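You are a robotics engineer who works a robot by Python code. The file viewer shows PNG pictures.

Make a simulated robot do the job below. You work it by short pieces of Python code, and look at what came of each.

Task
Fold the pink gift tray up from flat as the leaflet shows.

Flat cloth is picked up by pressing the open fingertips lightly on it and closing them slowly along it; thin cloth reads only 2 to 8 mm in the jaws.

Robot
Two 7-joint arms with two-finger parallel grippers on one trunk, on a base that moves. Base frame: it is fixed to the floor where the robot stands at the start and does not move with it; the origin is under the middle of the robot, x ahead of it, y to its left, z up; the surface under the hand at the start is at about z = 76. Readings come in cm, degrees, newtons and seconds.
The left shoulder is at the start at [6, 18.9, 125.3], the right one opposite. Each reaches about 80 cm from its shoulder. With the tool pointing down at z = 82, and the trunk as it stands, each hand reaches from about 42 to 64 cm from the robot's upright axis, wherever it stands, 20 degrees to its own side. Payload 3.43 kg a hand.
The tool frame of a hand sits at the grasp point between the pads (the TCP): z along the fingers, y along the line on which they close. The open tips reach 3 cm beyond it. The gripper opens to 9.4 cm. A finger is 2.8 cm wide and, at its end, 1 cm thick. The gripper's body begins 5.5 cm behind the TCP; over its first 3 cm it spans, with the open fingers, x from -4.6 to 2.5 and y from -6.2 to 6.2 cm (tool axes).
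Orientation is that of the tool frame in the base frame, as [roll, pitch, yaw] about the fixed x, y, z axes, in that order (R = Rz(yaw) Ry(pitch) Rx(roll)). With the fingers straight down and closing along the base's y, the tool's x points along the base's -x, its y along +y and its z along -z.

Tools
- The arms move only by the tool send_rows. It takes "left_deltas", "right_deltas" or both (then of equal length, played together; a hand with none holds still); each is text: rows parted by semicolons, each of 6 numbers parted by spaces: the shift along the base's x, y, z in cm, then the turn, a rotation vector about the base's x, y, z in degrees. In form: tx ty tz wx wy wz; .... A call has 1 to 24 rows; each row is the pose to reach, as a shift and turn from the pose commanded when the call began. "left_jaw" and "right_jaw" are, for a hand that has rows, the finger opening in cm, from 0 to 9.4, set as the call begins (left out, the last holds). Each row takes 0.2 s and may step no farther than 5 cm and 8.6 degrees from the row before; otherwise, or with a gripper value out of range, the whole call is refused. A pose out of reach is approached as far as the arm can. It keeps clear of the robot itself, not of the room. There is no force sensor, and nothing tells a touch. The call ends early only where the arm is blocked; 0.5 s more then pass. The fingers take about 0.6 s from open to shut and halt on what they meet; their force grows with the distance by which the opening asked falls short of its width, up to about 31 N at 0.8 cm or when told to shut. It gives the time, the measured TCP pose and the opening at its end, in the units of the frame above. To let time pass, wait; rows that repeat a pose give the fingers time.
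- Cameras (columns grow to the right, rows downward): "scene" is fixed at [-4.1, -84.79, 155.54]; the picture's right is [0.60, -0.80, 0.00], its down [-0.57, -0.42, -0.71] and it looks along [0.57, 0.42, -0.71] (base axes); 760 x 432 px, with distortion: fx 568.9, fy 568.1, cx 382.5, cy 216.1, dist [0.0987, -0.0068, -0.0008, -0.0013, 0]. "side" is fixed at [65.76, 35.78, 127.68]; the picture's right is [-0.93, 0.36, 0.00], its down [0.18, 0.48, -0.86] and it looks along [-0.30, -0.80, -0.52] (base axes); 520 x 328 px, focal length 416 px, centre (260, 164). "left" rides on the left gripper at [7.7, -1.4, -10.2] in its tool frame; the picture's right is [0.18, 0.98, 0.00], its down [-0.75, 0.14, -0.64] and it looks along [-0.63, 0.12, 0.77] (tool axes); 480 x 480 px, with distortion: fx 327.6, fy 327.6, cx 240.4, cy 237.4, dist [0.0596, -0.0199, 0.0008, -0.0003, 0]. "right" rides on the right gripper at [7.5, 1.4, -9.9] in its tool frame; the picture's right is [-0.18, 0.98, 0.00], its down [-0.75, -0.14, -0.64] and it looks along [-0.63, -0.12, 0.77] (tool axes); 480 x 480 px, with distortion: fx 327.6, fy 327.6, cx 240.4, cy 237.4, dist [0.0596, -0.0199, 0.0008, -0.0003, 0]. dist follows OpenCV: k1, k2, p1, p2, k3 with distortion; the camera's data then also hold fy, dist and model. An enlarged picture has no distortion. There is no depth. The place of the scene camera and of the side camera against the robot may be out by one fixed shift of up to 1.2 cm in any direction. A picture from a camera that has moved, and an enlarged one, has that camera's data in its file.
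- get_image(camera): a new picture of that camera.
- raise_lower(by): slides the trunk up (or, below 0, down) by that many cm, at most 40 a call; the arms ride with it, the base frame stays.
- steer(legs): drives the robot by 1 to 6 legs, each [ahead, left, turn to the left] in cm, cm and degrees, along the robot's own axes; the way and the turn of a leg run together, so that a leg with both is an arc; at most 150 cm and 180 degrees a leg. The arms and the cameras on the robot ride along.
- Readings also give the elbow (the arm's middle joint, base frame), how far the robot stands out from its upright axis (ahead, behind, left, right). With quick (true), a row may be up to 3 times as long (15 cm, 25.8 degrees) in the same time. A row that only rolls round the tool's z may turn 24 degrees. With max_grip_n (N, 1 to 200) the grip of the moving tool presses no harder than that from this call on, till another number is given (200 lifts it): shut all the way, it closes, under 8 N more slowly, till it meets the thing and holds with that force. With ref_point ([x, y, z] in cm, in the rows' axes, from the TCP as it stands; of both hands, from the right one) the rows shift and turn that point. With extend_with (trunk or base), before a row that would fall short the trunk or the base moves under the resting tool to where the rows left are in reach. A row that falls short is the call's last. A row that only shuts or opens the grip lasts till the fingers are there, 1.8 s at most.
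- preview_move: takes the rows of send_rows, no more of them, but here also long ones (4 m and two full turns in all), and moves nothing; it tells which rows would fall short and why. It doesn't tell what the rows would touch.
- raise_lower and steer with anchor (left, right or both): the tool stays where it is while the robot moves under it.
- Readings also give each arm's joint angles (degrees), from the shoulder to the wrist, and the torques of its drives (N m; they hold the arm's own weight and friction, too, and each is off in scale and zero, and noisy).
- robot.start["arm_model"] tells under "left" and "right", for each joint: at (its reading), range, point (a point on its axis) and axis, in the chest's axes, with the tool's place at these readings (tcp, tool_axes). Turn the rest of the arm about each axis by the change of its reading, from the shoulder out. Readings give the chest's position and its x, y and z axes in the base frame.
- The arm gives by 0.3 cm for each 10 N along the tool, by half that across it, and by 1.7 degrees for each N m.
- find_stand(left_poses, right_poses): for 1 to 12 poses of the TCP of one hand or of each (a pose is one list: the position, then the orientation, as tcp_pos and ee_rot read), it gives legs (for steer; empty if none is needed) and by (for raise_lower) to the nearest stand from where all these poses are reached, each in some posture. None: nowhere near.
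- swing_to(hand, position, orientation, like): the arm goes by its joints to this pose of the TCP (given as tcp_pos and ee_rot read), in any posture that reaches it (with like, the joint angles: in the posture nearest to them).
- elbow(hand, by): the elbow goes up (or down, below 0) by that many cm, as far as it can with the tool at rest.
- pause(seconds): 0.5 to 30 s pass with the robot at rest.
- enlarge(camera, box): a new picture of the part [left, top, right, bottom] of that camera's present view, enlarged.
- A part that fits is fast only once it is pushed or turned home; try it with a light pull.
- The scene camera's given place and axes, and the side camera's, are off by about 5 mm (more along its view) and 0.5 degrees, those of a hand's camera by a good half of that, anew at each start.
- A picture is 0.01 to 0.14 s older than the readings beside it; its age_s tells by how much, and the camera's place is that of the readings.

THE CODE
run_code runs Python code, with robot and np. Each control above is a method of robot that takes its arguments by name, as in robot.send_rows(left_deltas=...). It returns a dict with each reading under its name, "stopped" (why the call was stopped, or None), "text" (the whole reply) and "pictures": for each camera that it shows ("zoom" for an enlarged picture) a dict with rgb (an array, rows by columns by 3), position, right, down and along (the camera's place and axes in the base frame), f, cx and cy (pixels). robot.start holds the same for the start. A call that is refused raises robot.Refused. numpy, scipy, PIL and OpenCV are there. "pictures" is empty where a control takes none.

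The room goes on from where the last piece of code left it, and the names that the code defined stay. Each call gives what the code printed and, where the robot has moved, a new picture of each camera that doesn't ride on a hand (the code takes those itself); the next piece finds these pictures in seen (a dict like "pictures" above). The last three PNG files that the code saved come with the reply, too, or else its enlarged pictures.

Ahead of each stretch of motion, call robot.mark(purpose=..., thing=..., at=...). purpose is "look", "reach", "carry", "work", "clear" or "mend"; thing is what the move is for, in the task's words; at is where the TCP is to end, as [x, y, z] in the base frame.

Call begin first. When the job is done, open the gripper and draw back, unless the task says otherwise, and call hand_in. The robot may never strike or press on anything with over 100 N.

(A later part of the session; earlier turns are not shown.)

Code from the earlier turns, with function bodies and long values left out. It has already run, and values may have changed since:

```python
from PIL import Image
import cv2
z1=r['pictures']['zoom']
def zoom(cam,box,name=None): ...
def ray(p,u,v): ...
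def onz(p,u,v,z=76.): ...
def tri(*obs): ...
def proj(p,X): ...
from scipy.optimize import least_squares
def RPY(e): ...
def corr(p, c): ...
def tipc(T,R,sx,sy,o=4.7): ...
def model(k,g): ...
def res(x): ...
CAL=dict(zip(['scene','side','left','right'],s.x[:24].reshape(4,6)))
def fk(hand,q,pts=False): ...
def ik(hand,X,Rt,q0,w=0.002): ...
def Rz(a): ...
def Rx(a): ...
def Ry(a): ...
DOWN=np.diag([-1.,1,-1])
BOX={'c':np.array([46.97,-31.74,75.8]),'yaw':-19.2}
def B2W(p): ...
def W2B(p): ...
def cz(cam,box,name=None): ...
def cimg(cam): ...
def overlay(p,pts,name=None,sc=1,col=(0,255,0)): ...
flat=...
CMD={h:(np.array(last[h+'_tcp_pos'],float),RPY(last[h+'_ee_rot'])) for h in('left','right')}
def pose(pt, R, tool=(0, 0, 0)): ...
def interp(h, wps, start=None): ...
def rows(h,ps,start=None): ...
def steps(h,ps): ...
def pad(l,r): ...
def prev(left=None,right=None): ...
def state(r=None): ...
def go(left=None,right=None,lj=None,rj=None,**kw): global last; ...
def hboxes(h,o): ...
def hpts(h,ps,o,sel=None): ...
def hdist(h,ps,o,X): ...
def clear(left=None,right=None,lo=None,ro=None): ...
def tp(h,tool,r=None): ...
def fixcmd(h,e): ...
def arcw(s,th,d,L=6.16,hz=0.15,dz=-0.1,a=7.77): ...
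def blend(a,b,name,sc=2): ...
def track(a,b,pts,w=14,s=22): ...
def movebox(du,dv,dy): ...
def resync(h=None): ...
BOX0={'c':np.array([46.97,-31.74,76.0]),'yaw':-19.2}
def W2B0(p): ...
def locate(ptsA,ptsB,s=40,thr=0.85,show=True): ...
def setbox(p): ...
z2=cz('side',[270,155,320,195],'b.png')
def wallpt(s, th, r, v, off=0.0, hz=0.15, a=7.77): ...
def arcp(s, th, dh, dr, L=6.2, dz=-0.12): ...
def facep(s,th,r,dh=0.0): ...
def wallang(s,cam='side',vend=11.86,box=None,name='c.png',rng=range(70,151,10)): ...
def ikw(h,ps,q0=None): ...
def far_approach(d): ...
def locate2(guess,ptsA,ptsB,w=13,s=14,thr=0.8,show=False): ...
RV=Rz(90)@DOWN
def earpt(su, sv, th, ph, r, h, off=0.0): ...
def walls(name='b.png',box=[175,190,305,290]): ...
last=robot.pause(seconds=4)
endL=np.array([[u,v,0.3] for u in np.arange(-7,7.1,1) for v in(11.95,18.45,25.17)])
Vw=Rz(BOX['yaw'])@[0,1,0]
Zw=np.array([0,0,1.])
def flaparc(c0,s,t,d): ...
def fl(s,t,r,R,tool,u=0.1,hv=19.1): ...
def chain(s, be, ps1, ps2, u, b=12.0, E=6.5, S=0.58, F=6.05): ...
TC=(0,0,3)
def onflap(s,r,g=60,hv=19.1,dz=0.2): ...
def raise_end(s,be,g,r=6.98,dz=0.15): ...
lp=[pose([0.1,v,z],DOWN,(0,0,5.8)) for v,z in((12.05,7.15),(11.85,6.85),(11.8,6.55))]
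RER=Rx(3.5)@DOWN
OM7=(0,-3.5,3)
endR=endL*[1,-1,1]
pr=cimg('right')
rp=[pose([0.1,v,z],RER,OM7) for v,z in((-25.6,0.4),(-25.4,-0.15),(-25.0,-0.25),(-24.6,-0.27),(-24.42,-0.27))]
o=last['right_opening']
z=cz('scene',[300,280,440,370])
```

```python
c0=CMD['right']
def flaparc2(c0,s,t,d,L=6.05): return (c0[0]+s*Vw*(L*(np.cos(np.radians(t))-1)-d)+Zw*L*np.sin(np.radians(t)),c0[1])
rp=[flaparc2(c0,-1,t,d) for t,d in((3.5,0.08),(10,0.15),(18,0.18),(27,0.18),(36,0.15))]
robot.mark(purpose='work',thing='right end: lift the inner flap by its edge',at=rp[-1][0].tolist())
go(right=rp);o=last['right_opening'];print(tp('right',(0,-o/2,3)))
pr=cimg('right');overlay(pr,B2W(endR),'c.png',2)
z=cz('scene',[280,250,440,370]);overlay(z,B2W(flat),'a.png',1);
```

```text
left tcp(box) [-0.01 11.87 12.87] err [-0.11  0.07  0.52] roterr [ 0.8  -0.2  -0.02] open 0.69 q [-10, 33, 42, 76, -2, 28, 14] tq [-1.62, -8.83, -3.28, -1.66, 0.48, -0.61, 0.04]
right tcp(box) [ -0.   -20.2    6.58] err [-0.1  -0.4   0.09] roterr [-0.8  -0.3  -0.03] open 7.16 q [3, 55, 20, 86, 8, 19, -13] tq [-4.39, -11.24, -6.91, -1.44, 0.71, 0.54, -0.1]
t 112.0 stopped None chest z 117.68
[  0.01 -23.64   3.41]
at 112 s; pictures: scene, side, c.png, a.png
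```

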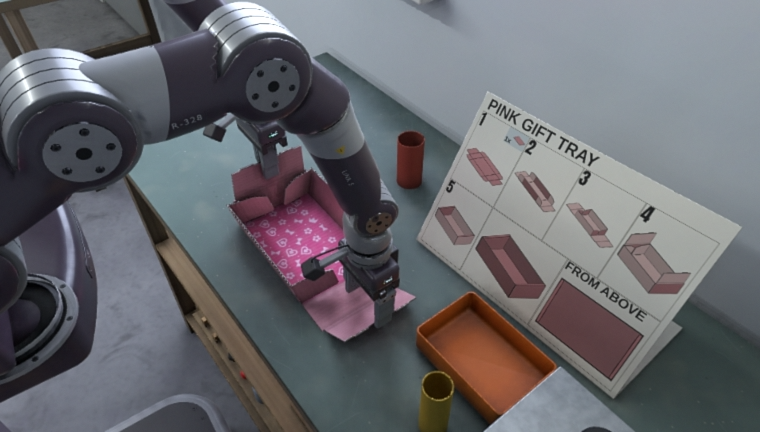

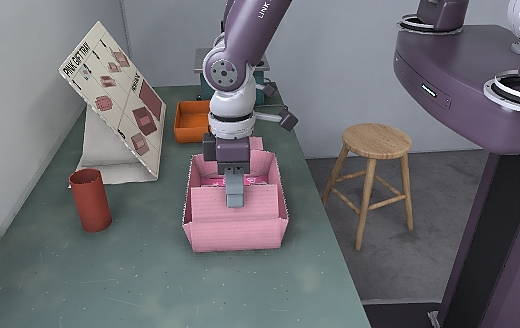

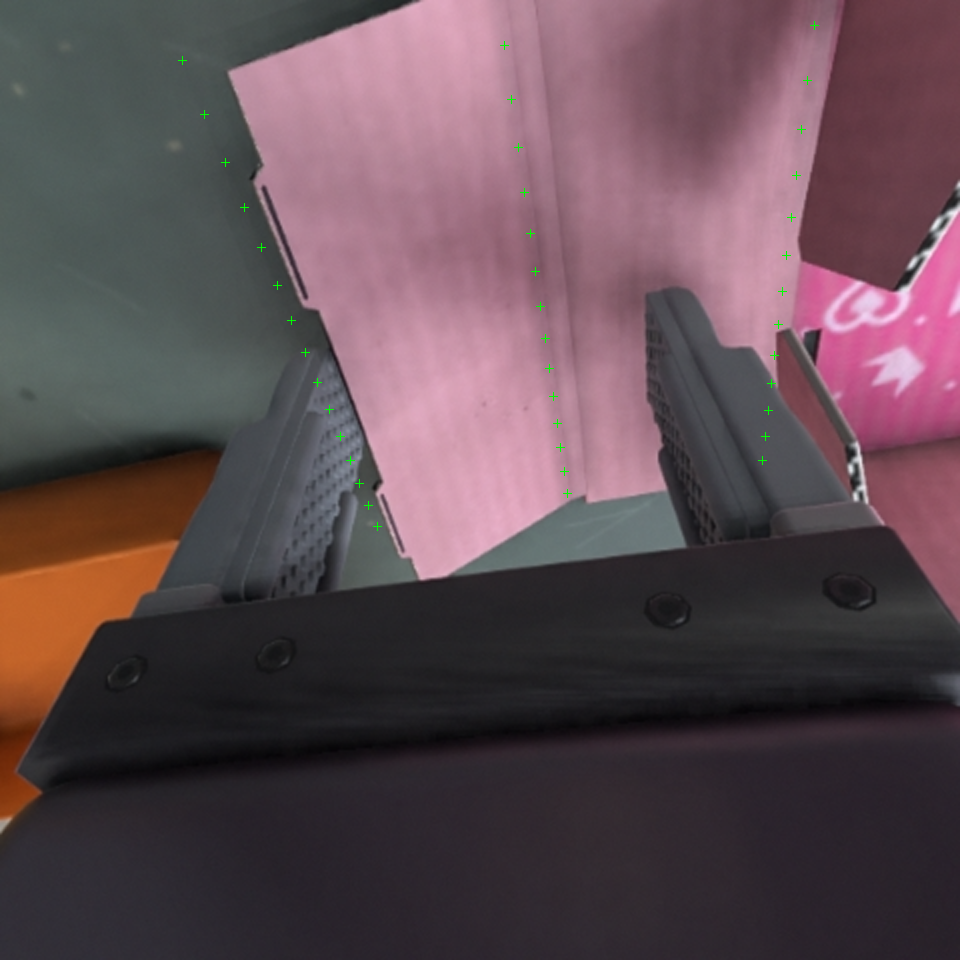

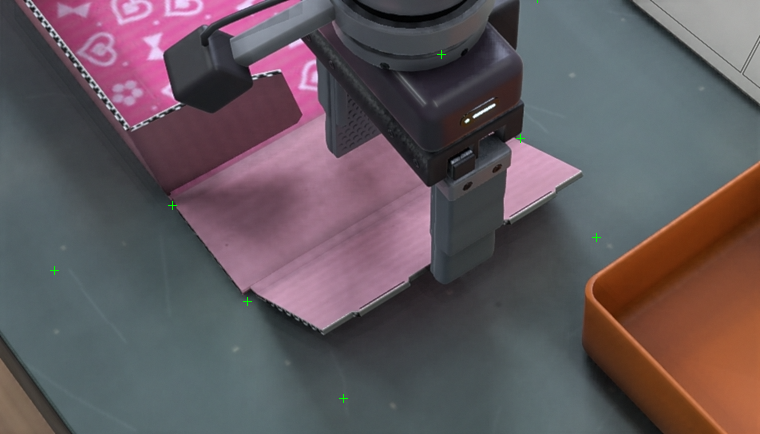

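```python
rp=[fl(-1,t,r,Rx(k)@DOWN,OM7,u=0.2,hv=18.5) for t,r,k in((45,5.55,5),(56,5.55,7),(68,5.55,9),(80,5.55,11),(92,5.55,13),(102,5.55,14),(107,5.55,14))]
robot.mark(purpose='work',thing='right end: raise the inner flap',at=rp[-1][0].tolist())
go(right=rp);o=last['right_opening'];print(tp('right',(0,-o/2,3)))
pr=cimg('right');overlay(pr,B2W(endR),'c.png',2)
z=cz('scene',[280,230,440,350]);overlay(z,B2W(flat),'a.png',1);
```

```text
left tcp(box) [ 0.   11.92 12.87] err [-0.1   0.12  0.52] roterr [ 0.6  -0.2  -0.02] open 0.69 q [-10, 33, 42, 76, -1, 28, 14] tq [-1.11, -8.3, -3.42, -1.99, 0.31, -0.62, 0.01]
right tcp(box) [  0.08 -14.2    9.3 ] err [-0.12  0.01  0.08] roterr [-0.2   0.1  -0.02] open 7.04 q [0, 50, 24, 86, 34, 25, -34] tq [-1.38, -12.0, -7.45, -2.01, 0.32, 0.71, -0.09]
t 113.8 stopped None chest z 117.85
[  0.07 -16.9    5.55]
at 114 s; pictures: scene, side, c.png, a.png
```

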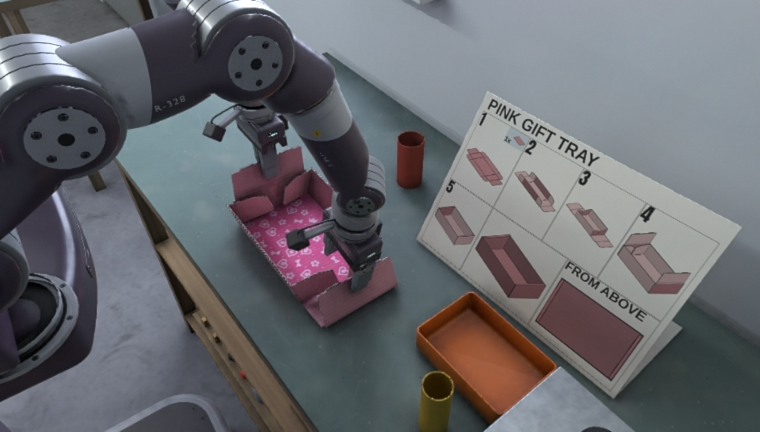

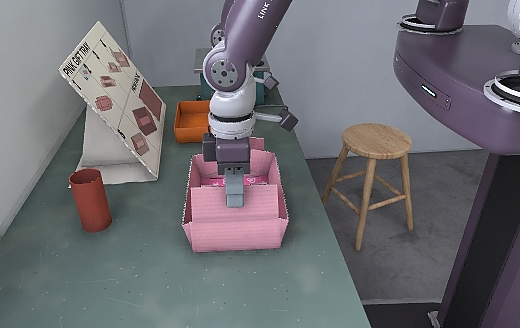

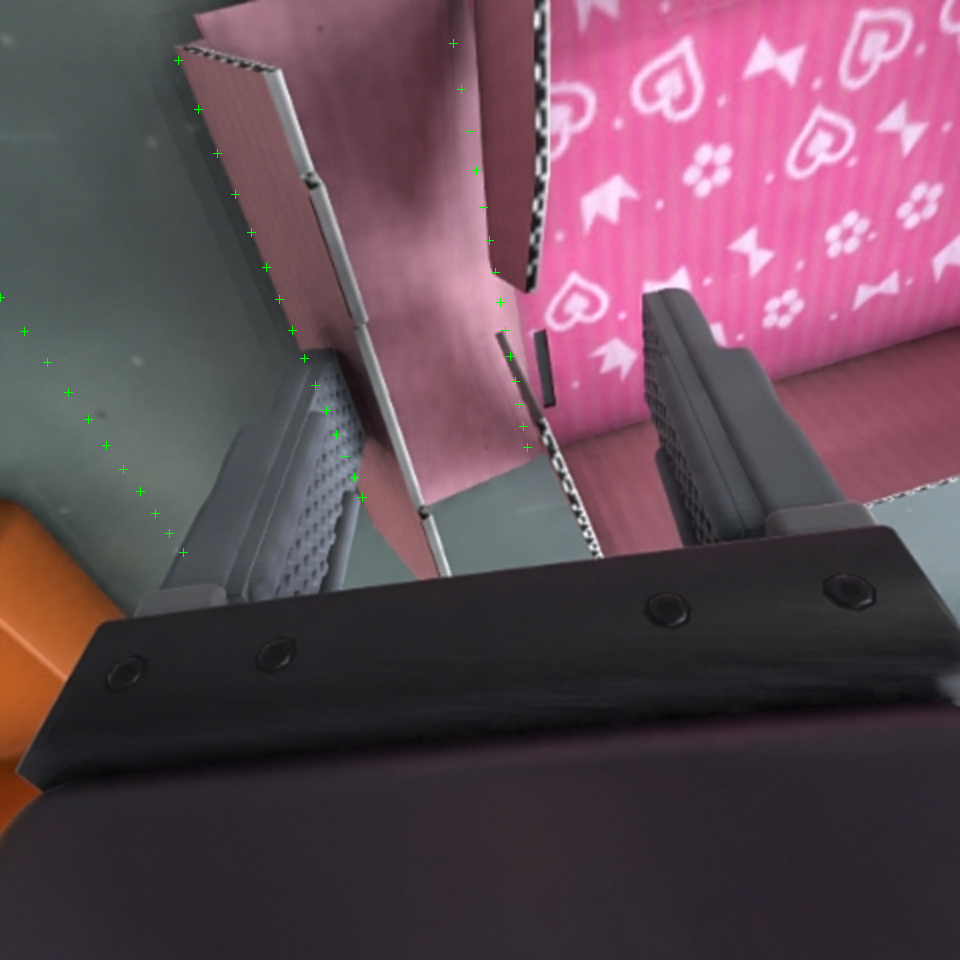

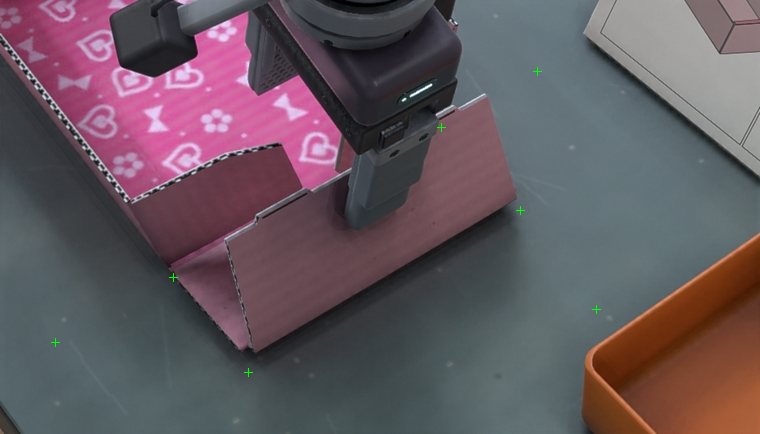

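```python
fin=pose([0.25,-(18.5+2.8*0.5),0.15+0.1+2.8*0.866],Rx(30)@DOWN,TC)
rp=[pose([0.25,v,z],Rx(k)@DOWN,OM7) for v,z,k in((-18.6,5.45,18),(-20.7,4.7,23),(-22.2,3.1,28),(-22.8,1.7,30))]+[fin]
print(W2B(fin[0]+fin[1]@np.array([0,-4.5,3])))
robot.mark(purpose='reach',thing='right inner flap: pinch it',at=rp[-1][0].tolist())
go(right=rp);print(tp('right',TC))
pr=cimg('right');overlay(pr,B2W([chain(-1,0,0,t,u,b=11.45)[3] for t in range(30,81,10) for u in(-2,7.3)]+[chain(-1,0,0,0,u,b=11.45)[k] for u in(-3,0,3,7.3) for k in(0,1,2)]),'c.png',2)
z=cz('scene',[280,230,440,350]);overlay(z,B2W(flat),'a.png',1);
```

```text
[  0.25 -23.8    0.42]
left tcp(box) [ 0.   11.91 12.87] err [-0.1   0.11  0.52] roterr [ 0.6  -0.3  -0.02] open 0.69 q [-10, 33, 42, 76, -1, 28, 14] tq [-0.86, -7.52, -3.7, -2.67, 0.42, -0.52, -0.02]
right tcp(box) [  0.1  -21.4    5.09] err [-0.15 -0.   -0.18] roterr [ 0.1  -0.1  -0.12] open 7.0 q [17, 62, 25, 71, 45, 42, -58] tq [-0.95, -13.73, -8.18, -2.36, 0.24, 0.45, -0.11]
t 115.5 stopped None chest z 117.85
[  0.11 -19.9    2.49]
at 115 s; pictures: scene, side, c.png, a.png
```

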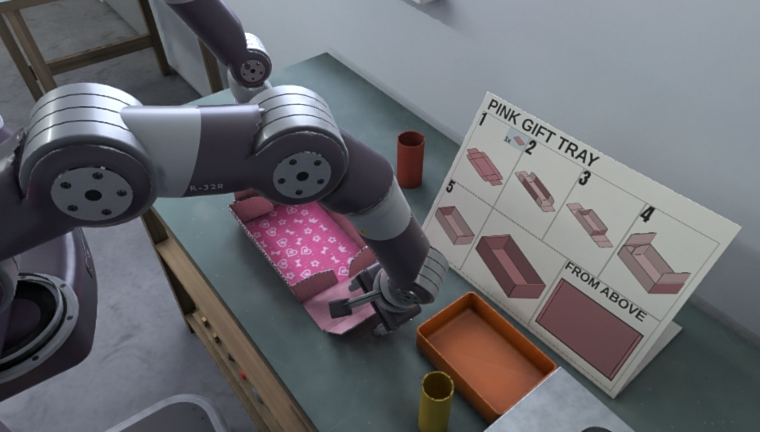

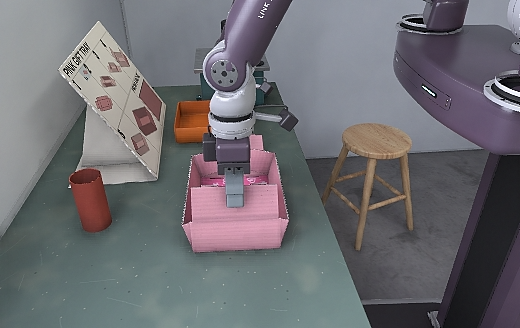

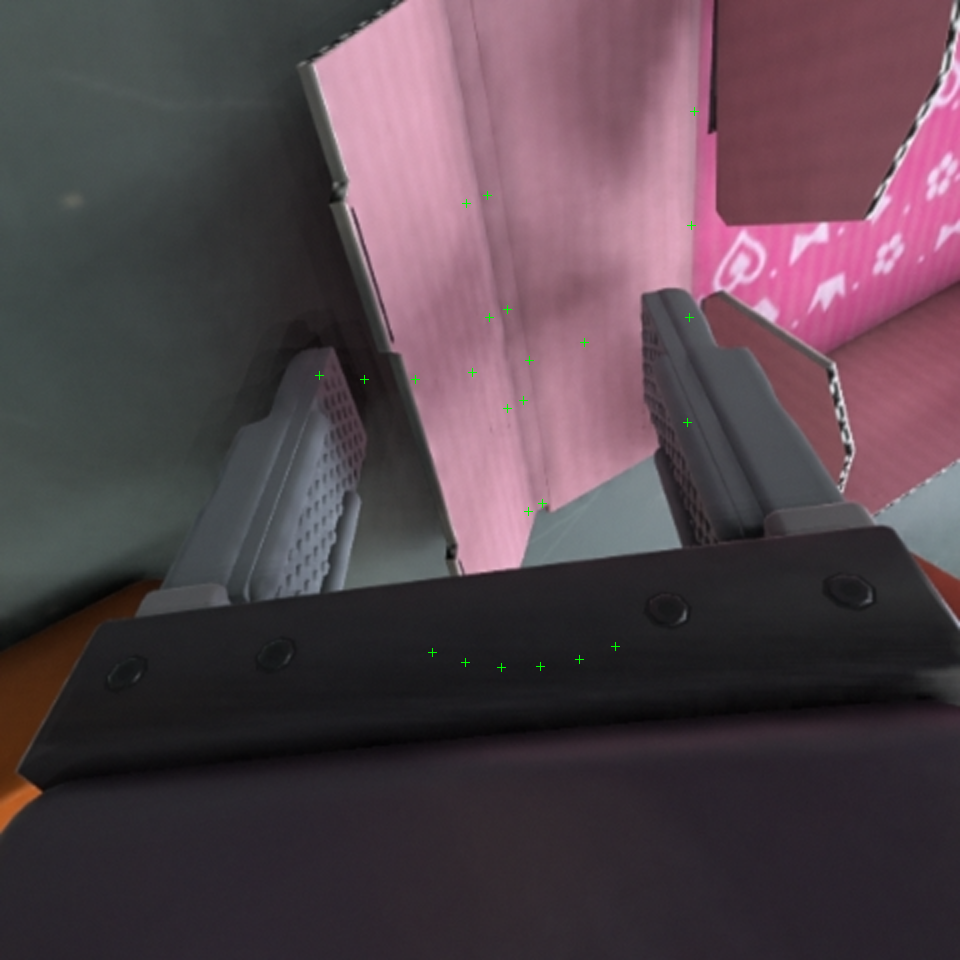

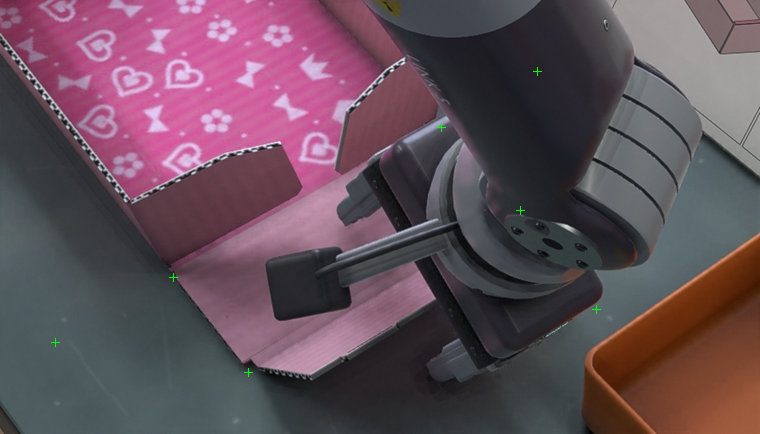

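```python
robot.mark(purpose='reach',thing='right inner flap: pinch it',at=CMD['right'][0].tolist())
go(right=[CMD['right']],rj=0.0,max_grip_n=20);print(tp('right',(0,0,5.75)))
def raise_end2(s,be,g,r,b,u,dz=0.1,tool=(0,0,5.75)): return pose([u,s*(b+r*np.cos(np.radians(be))),0.15+dz+r*np.sin(np.radians(be))],Rx(-s*(90-g))@DOWN,tool)
rp=[raise_end2(-1,be,g,r,11.42,0.25) for be,g,r in((6,60,7.03),(16,61,7.0),(28,64,6.95),(40,69,6.9),(52,74,6.9),(64,80,6.9),(75,85,6.9),(84,88,6.9),(90,90,6.9))]
print(clear(None,rp,0.7,0.7));prev(right=rp)
if last['right_opening']>0.3:
    robot.mark(purpose='work',thing='right end wall: fold it up against the ears',at=rp[-1][0].tolist())
    go(right=rp);print(tp('right',(0,0,5.75)))
pr=cimg('right');overlay(pr,B2W(flat),'c.png',2)
z=cz('scene',[210,150,420,330],'a.png');z=cz('side',[160,130,320,270],'b.png')
```

```text
left tcp(box) [ 0.   11.92 12.87] err [-0.1   0.12  0.52] roterr [ 0.6  -0.3  -0.02] open 0.69 q [-10, 33, 42, 76, -1, 28, 13] tq [-0.96, -8.58, -3.28, -1.75, 0.29, -0.68, 0.13]
right tcp(box) [  0.08 -21.36   5.08] err [-0.17  0.04 -0.19] roterr [ 0.1  -0.   -0.02] open 0.69 q [17, 62, 24, 71, 44, 43, -58] tq [0.2, -13.5, -8.6, -2.95, 0.22, 0.22, -0.11]
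t 118.3 stopped None chest z 117.84
[  0.08 -18.48   0.11]
[24.6  23.95 22.57 20.55 18.41 15.89 13.61 11.94 10.82]
R steps (np.float64(2.02), np.float64(6.0)) 9
every row is in reach
left tcp(box) [ 0.08 11.95 12.82] err [-0.02  0.15  0.47] roterr [ 0.7  -0.3  -0.32] open 0.69 q [-10, 33, 42, 76, -1, 28, 13] tq [-0.47, -7.67, -3.71, -2.55, 0.36, -0.55, 0.11]
right tcp(box) [ -0.11 -11.37  12.98] err [-0.36  0.05  0.08] roterr [-0.6   0.1  -0.52] open 0.7 q [-11, 45, 19, 91, -1, 25, 10] tq [-1.89, -11.92, -8.62, -3.24, 0.25, -0.08, -0.16]
t 120.7 stopped None chest z 117.85
[ -0.13 -11.43   7.23]
at 121 s; pictures: scene, side, c.png, a.png, b.png
```

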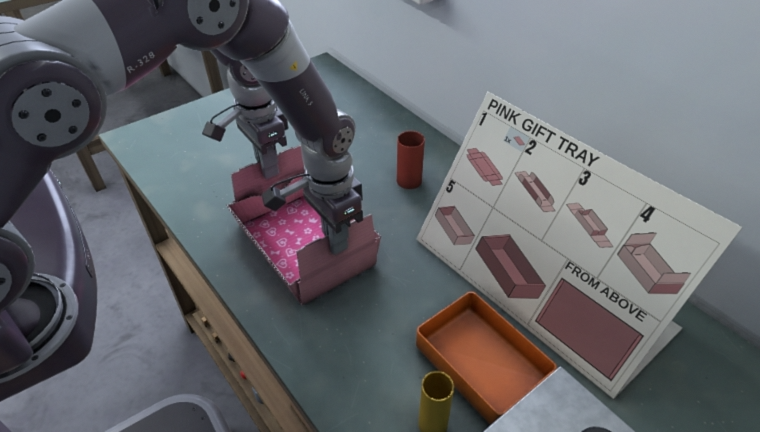

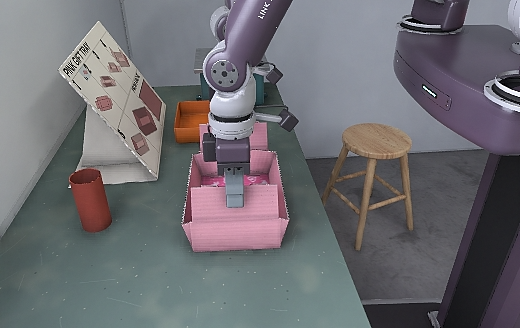

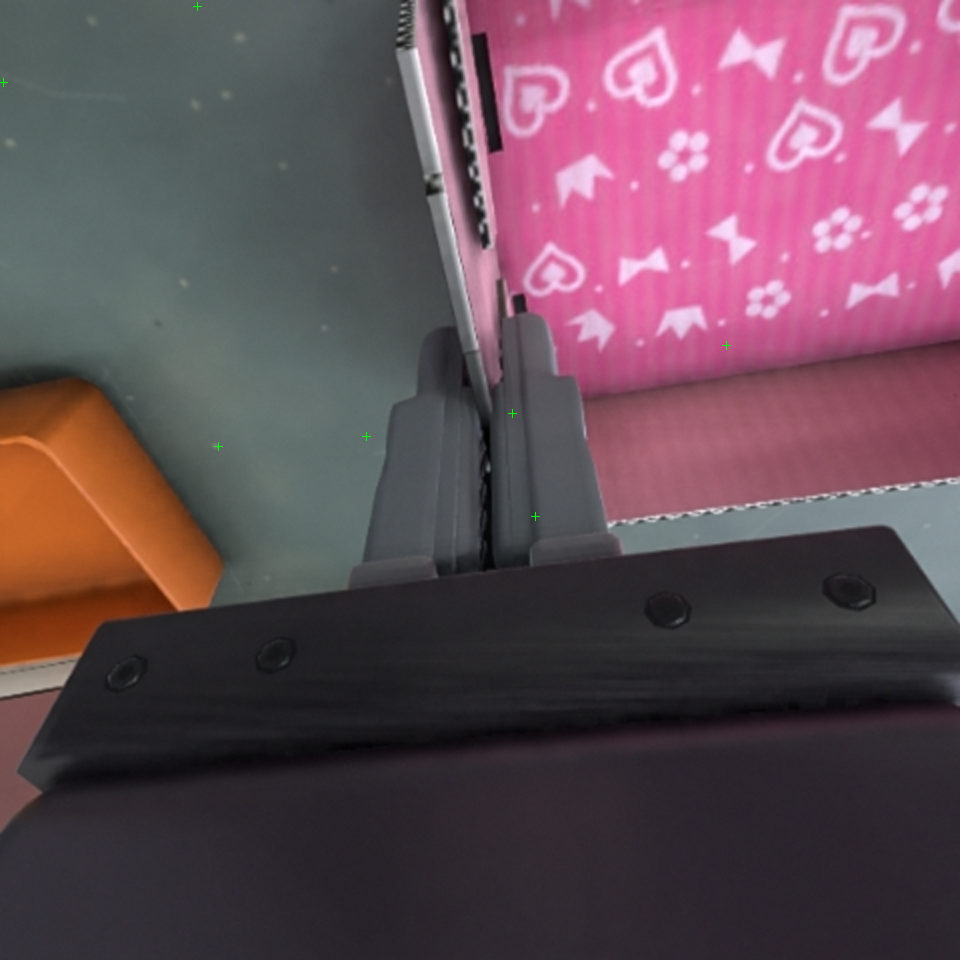

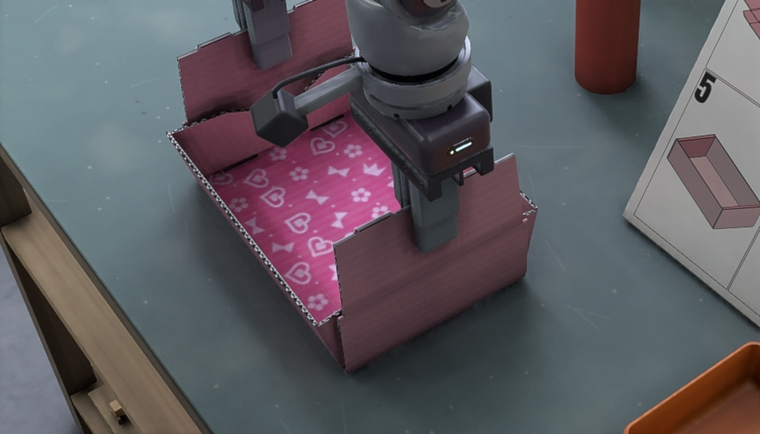

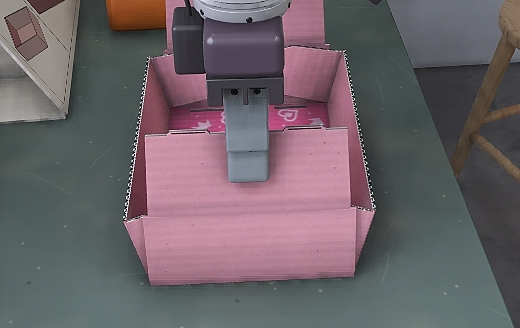

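```python
z1c=corr(z1,CAL['scene']);z2c=corr(z2 if z2['f']<800 and z2['f']>700 else zoom('side',[135,135,320,320]),CAL['side'])
SC=20.
def raster(pic,c,yaw,ur=(-8,8),vr=(-12.5,12.5)):
    uu,vv_=np.meshgrid(np.arange(ur[0],ur[1],1/SC),np.arange(vr[0],vr[1],1/SC))
    X=np.stack([uu.ravel(),vv_.ravel(),np.full(uu.size,0.3)],1)@Rz(yaw).T+c
    q=proj(pic,X).astype(np.float32);dep=(X-pic['position'])@pic['along'];q[dep<3]=-10
    return cv2.remap(pic['rgb'],q[:,0].reshape(uu.shape),q[:,1].reshape(uu.shape),cv2.INTER_CUBIC)
REF=raster(z1c,BOX0['c']+Rz(BOX0['yaw'])@[-0.05,-0.15,0],BOX0['yaw'])
def floorfit(pic,s=24,w=22,thr=0.8):
    cur=raster(pic,BOX['c'],BOX['yaw']);g=lambda im:{'rgb':np.repeat(im[:,:,1:2],3,2).copy()}
    pts=[(int((u+8)*SC),int((v+12.5)*SC)) for u in np.arange(-5.5,5.6,1.55) for v in np.arange(-10,10.1,1.6)]
    X=[];Y=[]
    for (u,v),(u2,v2,m) in zip(pts,track(g(REF),g(cur),pts,w=w,s=s)):
        if m>thr: X.append([u/SC-8,v/SC-12.5]);Y.append([u2/SC-8,v2/SC-12.5])
    X=np.array(X);Y=np.array(Y)
    if len(X)<4: print('too few',len(X));return None
    r=least_squares(lambda p:((X@Rz(p[2])[:2,:2].T+p[:2])-Y).ravel(),np.r_[np.median(Y-X,0),0],loss='cauchy',f_scale=0.06)
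    print('shift',r.x,'n',len(X),'med',np.median(np.abs(r.fun)).round(3),'at',X.mean(0));return r.x
fs=floorfit(cz('scene',[230,180,380,310]));fr=floorfit(cimg('right'));fl_=floorfit(cimg('left'))
Image.fromarray(np.hstack([REF,raster(cimg('right'),BOX['c'],BOX['yaw']),raster(cimg('left'),BOX['c'],BOX['yaw'])])).save('a.png')
```

```text
shift [ 0.14  0.47 -0.51] n 46 med 0.016 at [-0.96  4.74]
shift [ 0.12  0.5  -0.6 ] n 57 med 0.012 at [ 1.01 -4.2 ]
shift [ 0.06  0.7  -0.81] n 48 med 0.025 at [1.01 3.56]
at 121 s; pictures: a.png
```

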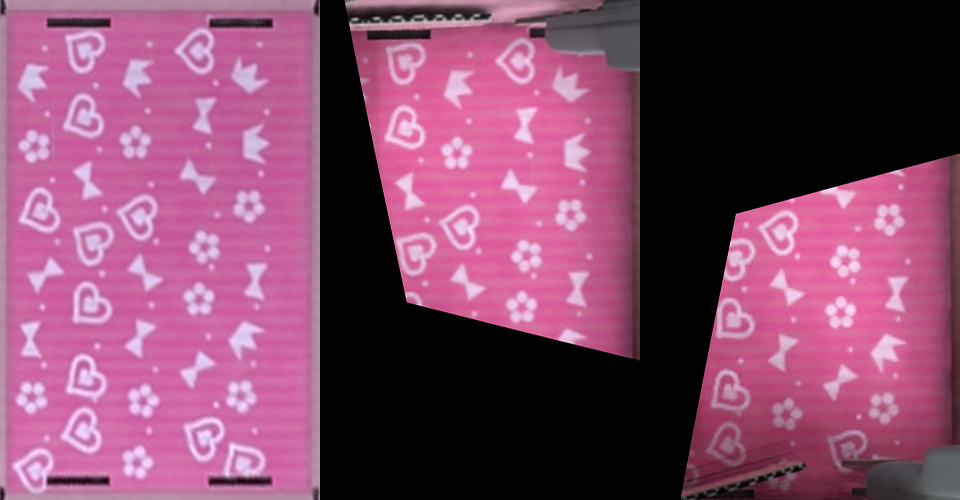

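```python
movebox(0.12,0.52,-0.6);state()
BE={-1:11.93,1:12.03};WW=4.2
def EP(s,x,z,tau,which='O',w=None,u=0.1):
    # pose at end s: x inward from the floor crease, for the outer (O) or inner (I) pad's tip edge
    w=WW if w is None else w
    y=s*w/2 if which=='O' else(-s*w/2 if which=='I' else 0)
    return pose([u,s*(BE[s]-x),z],Rx(-s*tau)@DOWN,(0,y,3))
def xz(s,h,which='O',o=None):
    o=last[h+'_opening'] if o is None else o;y=s*o/2 if which=='O' else(-s*o/2 if which=='I' else 0)
    q=tp(h,(0,y,3));return np.array([BE[s]-s*q[1],q[2]])
rp=[EP(-1,x,z,t,'I',u=0.15) for x,z,t in((1.9,10.5,3),(1.0,11.9,10),(-0.9,13.3,18),(-3.6,13.5,26),(-6.4,13.0,32),(-8.3,12.0,35))]
prev(right=rp);print(ikw('right',rp[-1]),ikw('right',EP(-1,-12.4,6.5,35)),ikw('right',EP(-1,-0.15,5.2,35)))
```

```text
left tcp(box) [-0.16 11.43 12.82] err [-0.02  0.15  0.47] roterr [ 0.7  -0.29 -0.32] open 0.69 q [-10, 33, 42, 76, -1, 28, 13] tq [-0.47, -7.67, -3.71, -2.55, 0.36, -0.55, 0.11]
right tcp(box) [ -0.11 -11.89  12.98] err [-0.37  0.04  0.08] roterr [-0.6   0.1  -0.52] open 0.7 q [-11, 45, 19, 91, -1, 25, 10] tq [-1.89, -11.92, -8.62, -3.24, 0.25, -0.08, -0.16]
t 120.7 stopped None chest z 117.85
R steps (np.float64(3.09), np.float64(8.0)) 6
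every row is in reach
(array([ 21.04,  52.77,  22.66,  76.16,  42.31,  52.01, -56.04]), np.float64(0.0021875571937687364)) (array([ 21.84,  57.88,  22.89,  72.32,  42.62,  51.15, -57.69]), np.float64(0.0022422149020451167)) (array([  6.19,  50.69,  36.12,  71.1 ,  56.34,  43.13, -56.88]), np.float64(0.0031933173181495134))
at 121 s; pictures: scene, side
```

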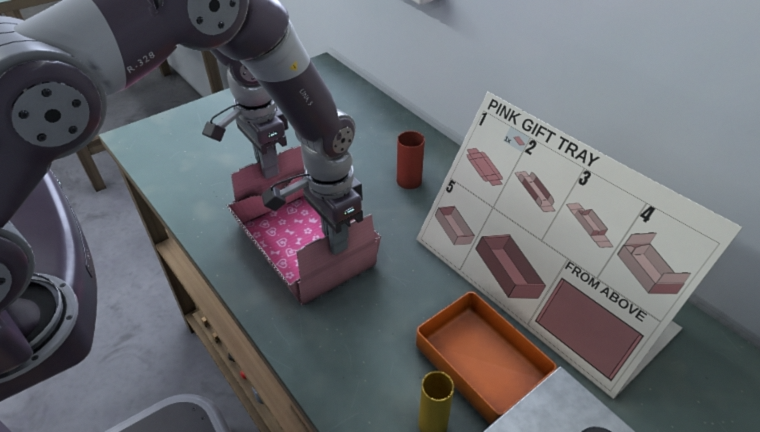

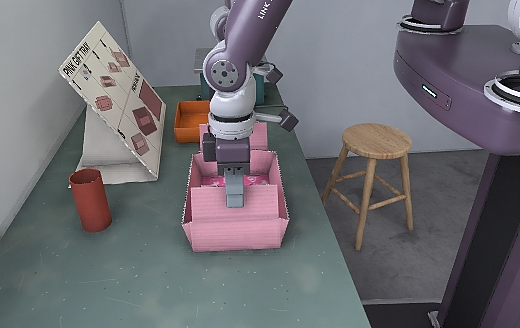

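```python
last=robot.pause(seconds=3)
robot.mark(purpose='reach',thing='right inner wall (flap): get both fingers to its outer side',at=rp[-1][0].tolist())
go(right=rp,rj=WW,max_grip_n=200);print(xz(-1,'right','O'),xz(-1,'right','I'))
def chainx(s,be,p1,p2,u): return chain(s,be,p1,p2,u,b=BE[s],E=6.45,S=0.6,F=6.0)
z=cz('scene',[270,200,430,340],'a.png');zr=z
pr=cimg('right');overlay(pr,B2W([chainx(-1,be,0,0,u)[1] for be in range(30,71,10) for u in(-7.9,7.9)]),'c.png',2)
overlay(z,B2W([chainx(-1,be,0,0,u)[1] for be in range(30,71,10) for u in(-7.9,7.9)]),'a.png',1);
```

```text
left tcp(box) [-0.15 11.38 12.82] err [-0.01  0.1   0.47] roterr [ 0.7  -0.29 -0.32] open 0.69 q [-10, 33, 42, 76, -1, 28, 13] tq [-0.57, -7.81, -3.76, -2.65, 0.41, -0.4, -0.01]
right tcp(box) [  0.15 -23.8   13.39] err [-0.   -0.13  0.14] roterr [ 0.2   0.1  -0.02] open 4.18 q [21, 52, 22, 78, 42, 52, -56] tq [-0.61, -13.29, -8.52, -2.48, 0.33, 0.5, -0.03]
t 125.3 stopped None chest z 117.85
[-11.85   9.73] [-8.43 12.14]
at 125 s; pictures: scene, side, c.png, a.png
```

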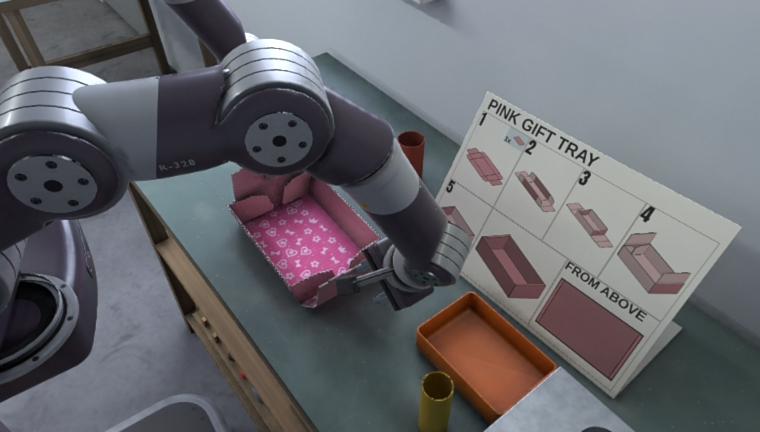

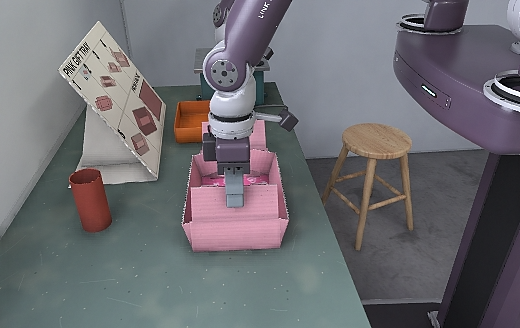

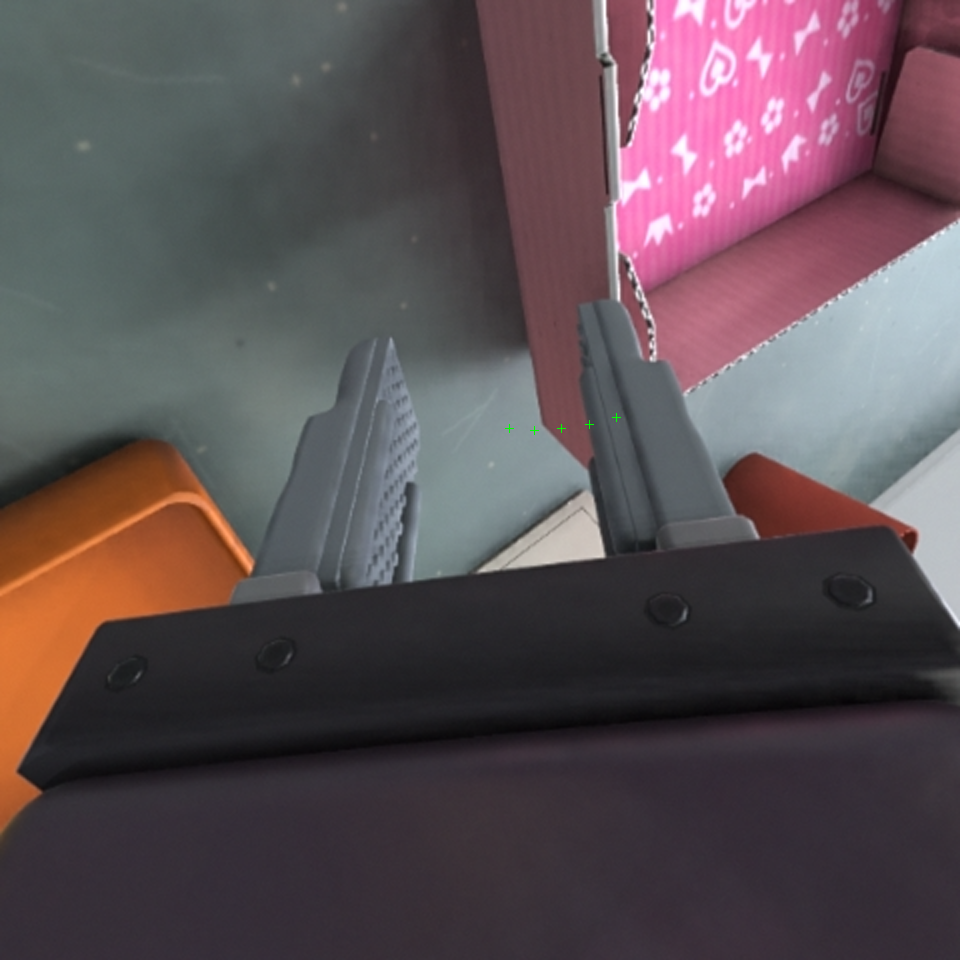

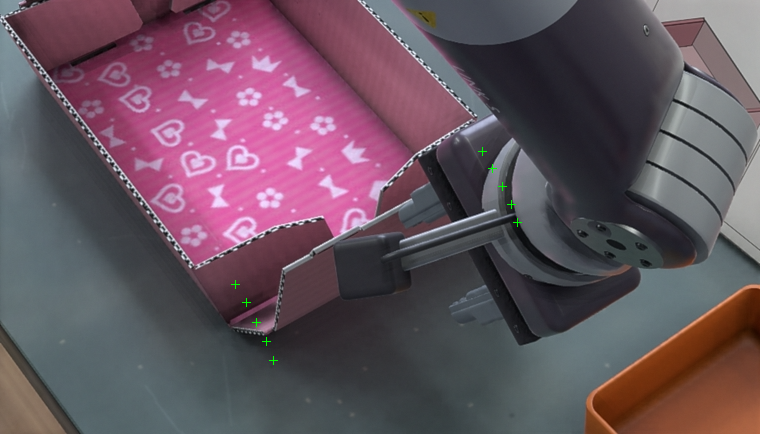

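```python
def onu(pic,px,py,u):
    o,d=ray(pic,px,py);ob=W2B(o);db=d@Rz(BOX['yaw']);return ob+db*(u-ob[0])/db[0]
fs=floorfit(cz('scene',[230,180,380,310]));fl_=floorfit(cimg('left'))
movebox(*(fs+[-0.02,0.05,-0.09]))
for n,(px,py,u) in dict(tip=(285,270,-7.07),hinge=(274,329,-7.07),top=(267,332,-7.9),crease=(230,323,-7.8)).items():
    q=onu(zr,px,py,u);print(n,BE[-1]+q[1],q[2])
q=onu(pr,609/2,207/2,-2.7);print('tip by hand cam',BE[-1]+q[1],q[2])
print(tri((zr,335,238),(pr,607/2,206/2)));print(W2B(tri((zr,335,238),(pr,607/2,206/2))[0]))
print(xz(-1,'right','O'),xz(-1,'right','I'))
```

```text
shift [ 0.   -0.14  0.03] n 83 med 0.004 at [0.09 1.31]
shift [-0.2   0.1  -0.27] n 49 med 0.031 at [1.1  3.41]
tip -6.58079983274984 11.39485711237036
hinge -4.361304450825806 4.141427463891418
top -5.281627362537037 5.566195309874871
crease -0.38557510632693237 0.8728049994320344
tip by hand cam -6.329398740159178 11.268802724594101
(array([ 35.91, -48.14,  88.84]), [0.59, 0.59])
[ -4.04 -19.52  12.84]
[-11.76   9.73] [-8.34 12.14]
at 125 s; pictures: 311_zoom.png
```

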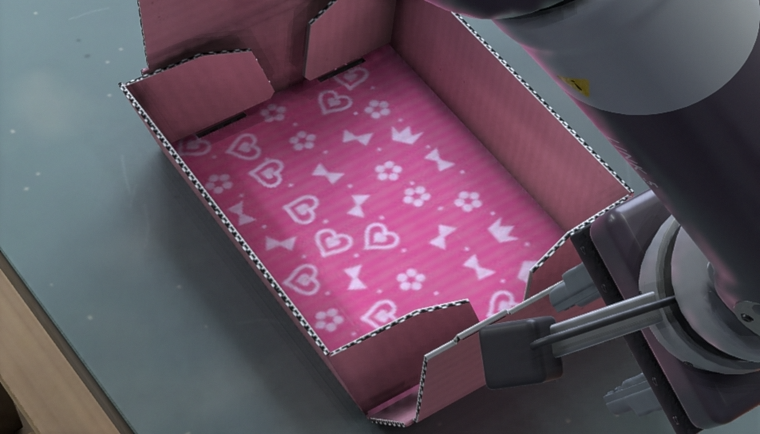

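```python
rp=[EP(-1,x,z,35,'O',u=0.2) for x,z in((-11.7,8.2),(-11.0,6.9),(-9.0,6.65),(-6.7,6.55),(-4.3,6.3),(-2.4,5.9),(-1.0,5.5),(-0.25,5.2))]
print(clear(None,rp,0.7,WW));prev(right=rp)
robot.mark(purpose='work',thing='right inner wall: fold it over the ears',at=rp[-1][0].tolist())
go(right=rp);print(xz(-1,'right','O'),xz(-1,'right','I'))
z=cz('scene',[260,200,420,330],'a.png');pr=cimg('right');overlay(pr,B2W([chainx(-1,90,0,0,u)[1] for u in(-7.9,7.9)]),'c.png',2)
z=cz('side',[175,120,300,200],'b.png')
```

```text
[25.41 25.12 23.32 21.22 19.14 17.47 16.16 15.43]
R steps (np.float64(2.41), np.float64(0.06)) 8
every row is in reach
left tcp(box) [-0.15 11.48 12.82] err [-0.02  0.11  0.47] roterr [ 0.6  -0.29 -0.22] open 0.69 q [-10, 33, 42, 76, -1, 28, 13] tq [-0.54, -7.99, -3.76, -2.32, 0.41, -0.44, 0.1]
right tcp(box) [ -0.2  -12.29   9.01] err [-0.4  -0.11  0.15] roterr [ 0.    0.1  -0.26] open 4.18 q [6, 53, 28, 78, 58, 42, -60] tq [-1.57, -11.13, -7.26, -2.0, 0.23, 0.59, -0.1]
t 127.3 stopped None chest z 117.85
[-0.35  5.35] [3.07 7.75]
at 127 s; pictures: scene, side, a.png, c.png, b.png
```

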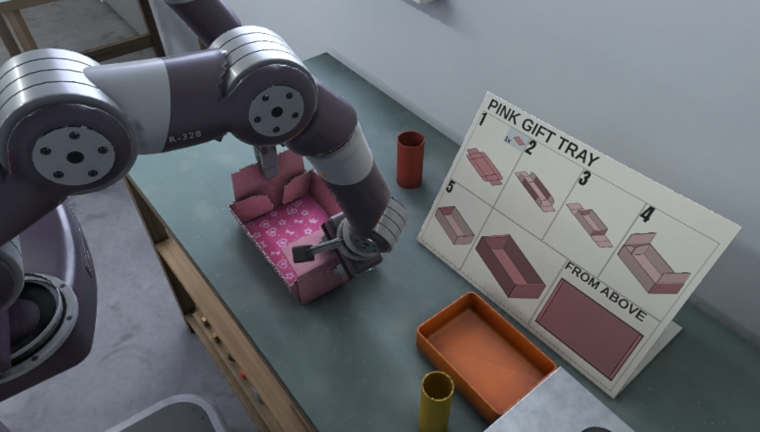

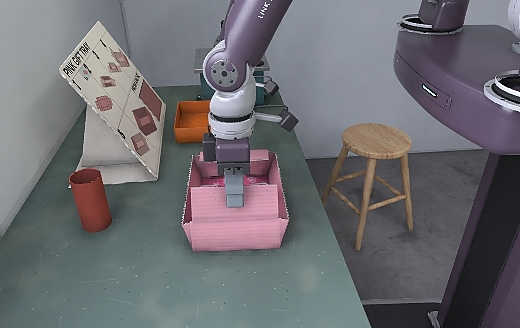

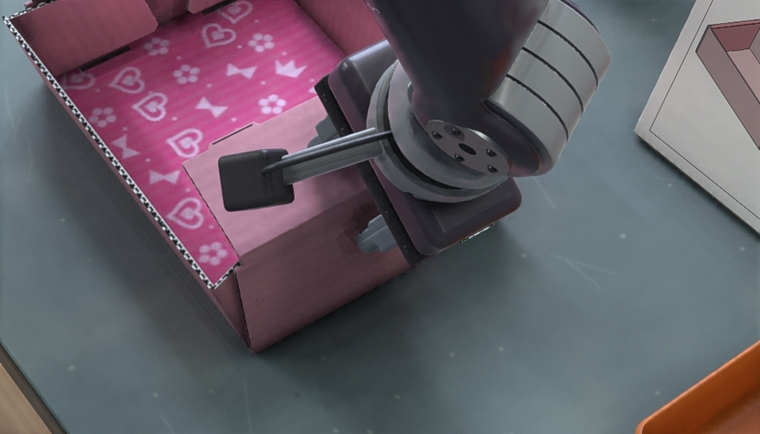

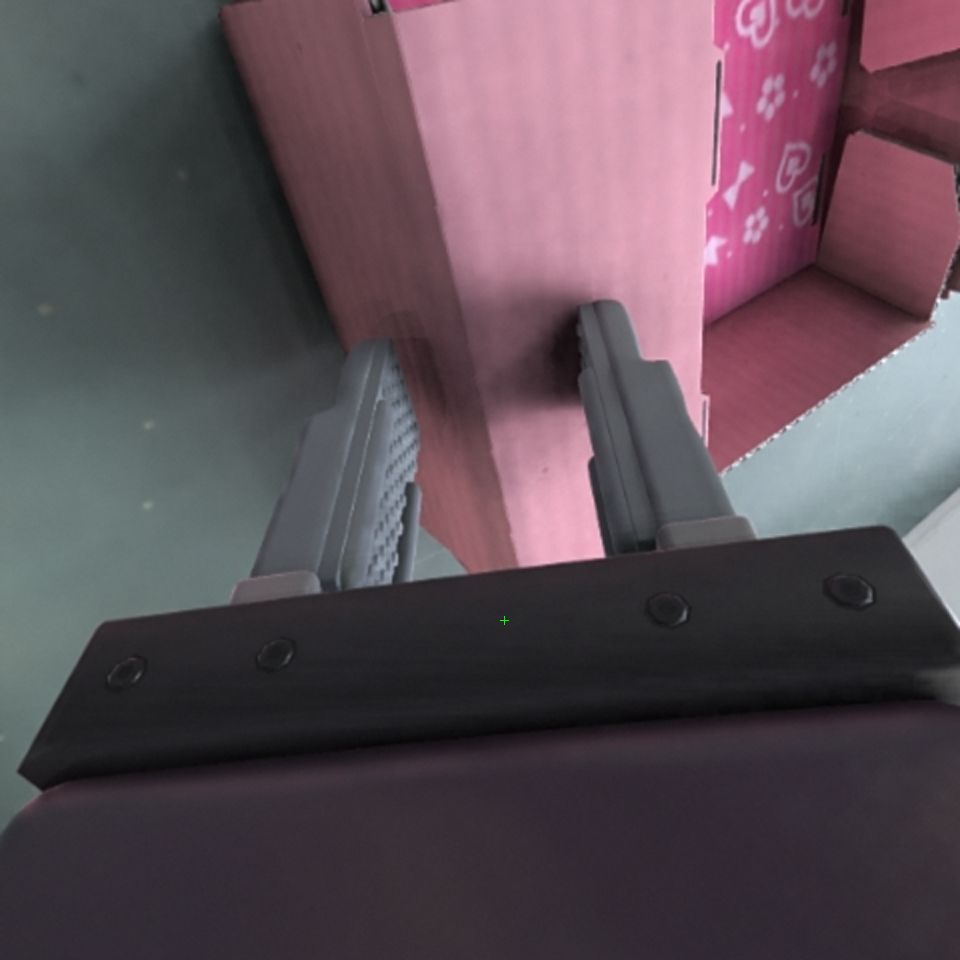

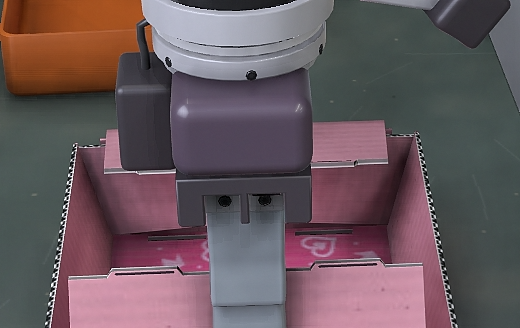

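```python
rp=[EP(-1,x,z,t,'O',u=0.3) for x,z,t in((-0.2,5.0,29),(-0.2,4.7,22),(-0.2,4.25,15),(-0.22,3.8,9))]
robot.mark(purpose='work',thing='right inner wall: fold it down inside',at=rp[-1][0].tolist())
prev(right=rp);go(right=rp);print(xz(-1,'right','O'),xz(-1,'right','I'))
z=cz('scene',[260,200,420,330],'a.png');pr=cimg('right');overlay(pr,B2W([chainx(-1,90,0,0,u)[1] for u in(-7.9,7.9)]),'c.png',2)
z=cz('side',[175,120,300,200],'b.png')
```

```text
R steps (np.float64(0.72), np.float64(7.0)) 4
every row is in reach
left tcp(box) [ 0.35 11.44 12.79] err [0.48 0.07 0.44] roterr [ 0.9  -0.19 -0.22] open 0.69 q [-10, 34, 42, 75, -2, 29, 14] tq [-0.12, -13.1, -7.17, -3.99, 0.41, -0.25, 0.04]
right tcp(box) [  0.56 -11.12   9.34] err [ 0.26 -0.57  2.25] roterr [4.3  0.11 0.33] open 4.17 q [-5, 51, 21, 87, 34, 24, -28] tq [-2.13, -9.88, -6.99, -2.3, 0.17, 0.12, -0.09]
t 128.7 stopped stopped in row 4 (right hand): the arm was blocked; the commanded pose is now the measured one chest z 117.54
time: 128.7
left_tcp_pos: [49.47, -19.97, 88.79]
left_ee_rot: [179.1, 0.2, 162.8]
left_opening: 0.69
left_joint angles: [-10.2, 33.7, 41.9, 75.4, -1.9, 28.9, 13.5]
left_joint torques: [-0.12, -13.1, -7.17, -3.99, 0.41, -0.25, 0.04]
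left_elbow: [35.1, -12.36, 131.47]
right_tcp_pos: [42.84, -41.53, 85.34]
right_ee_rot: [166.7, -0.1, 162.7]
right_opening: 4.17
right_joint angles: [-4.7, 51.1, 20.8, 86.8, 34.0, 24.3, -28.4]
right_joint torques: [-2.13, -9.88, -6.99, -2.3, 0.17, 0.12, -0.09]
right_elbow: [28.42, -42.82, 129.2]
right joints allow a turn about the tool's z of: [200.0, -150.0]
trunk travel left (down, up): [-75.0, 24.0]
robot x, y, heading: [0.82, -16.02, -18.8]
stands out: [52.9, 25.8, 26.7, 26.0]
chest position: [1.55, -16.12, 117.54]
chest axes: [[0.9458, -0.3249, -0.0016], [0.3249, 0.9458, 0.0005], [0.0014, -0.001, 1.0]]
stopped in row 4 (right hand): the arm was blocked; the commanded pose is now the measured one
[-0.53  5.94] [3.53 6.9 ]
at 129 s; pictures: scene, side, a.png, c.png, b.png
```

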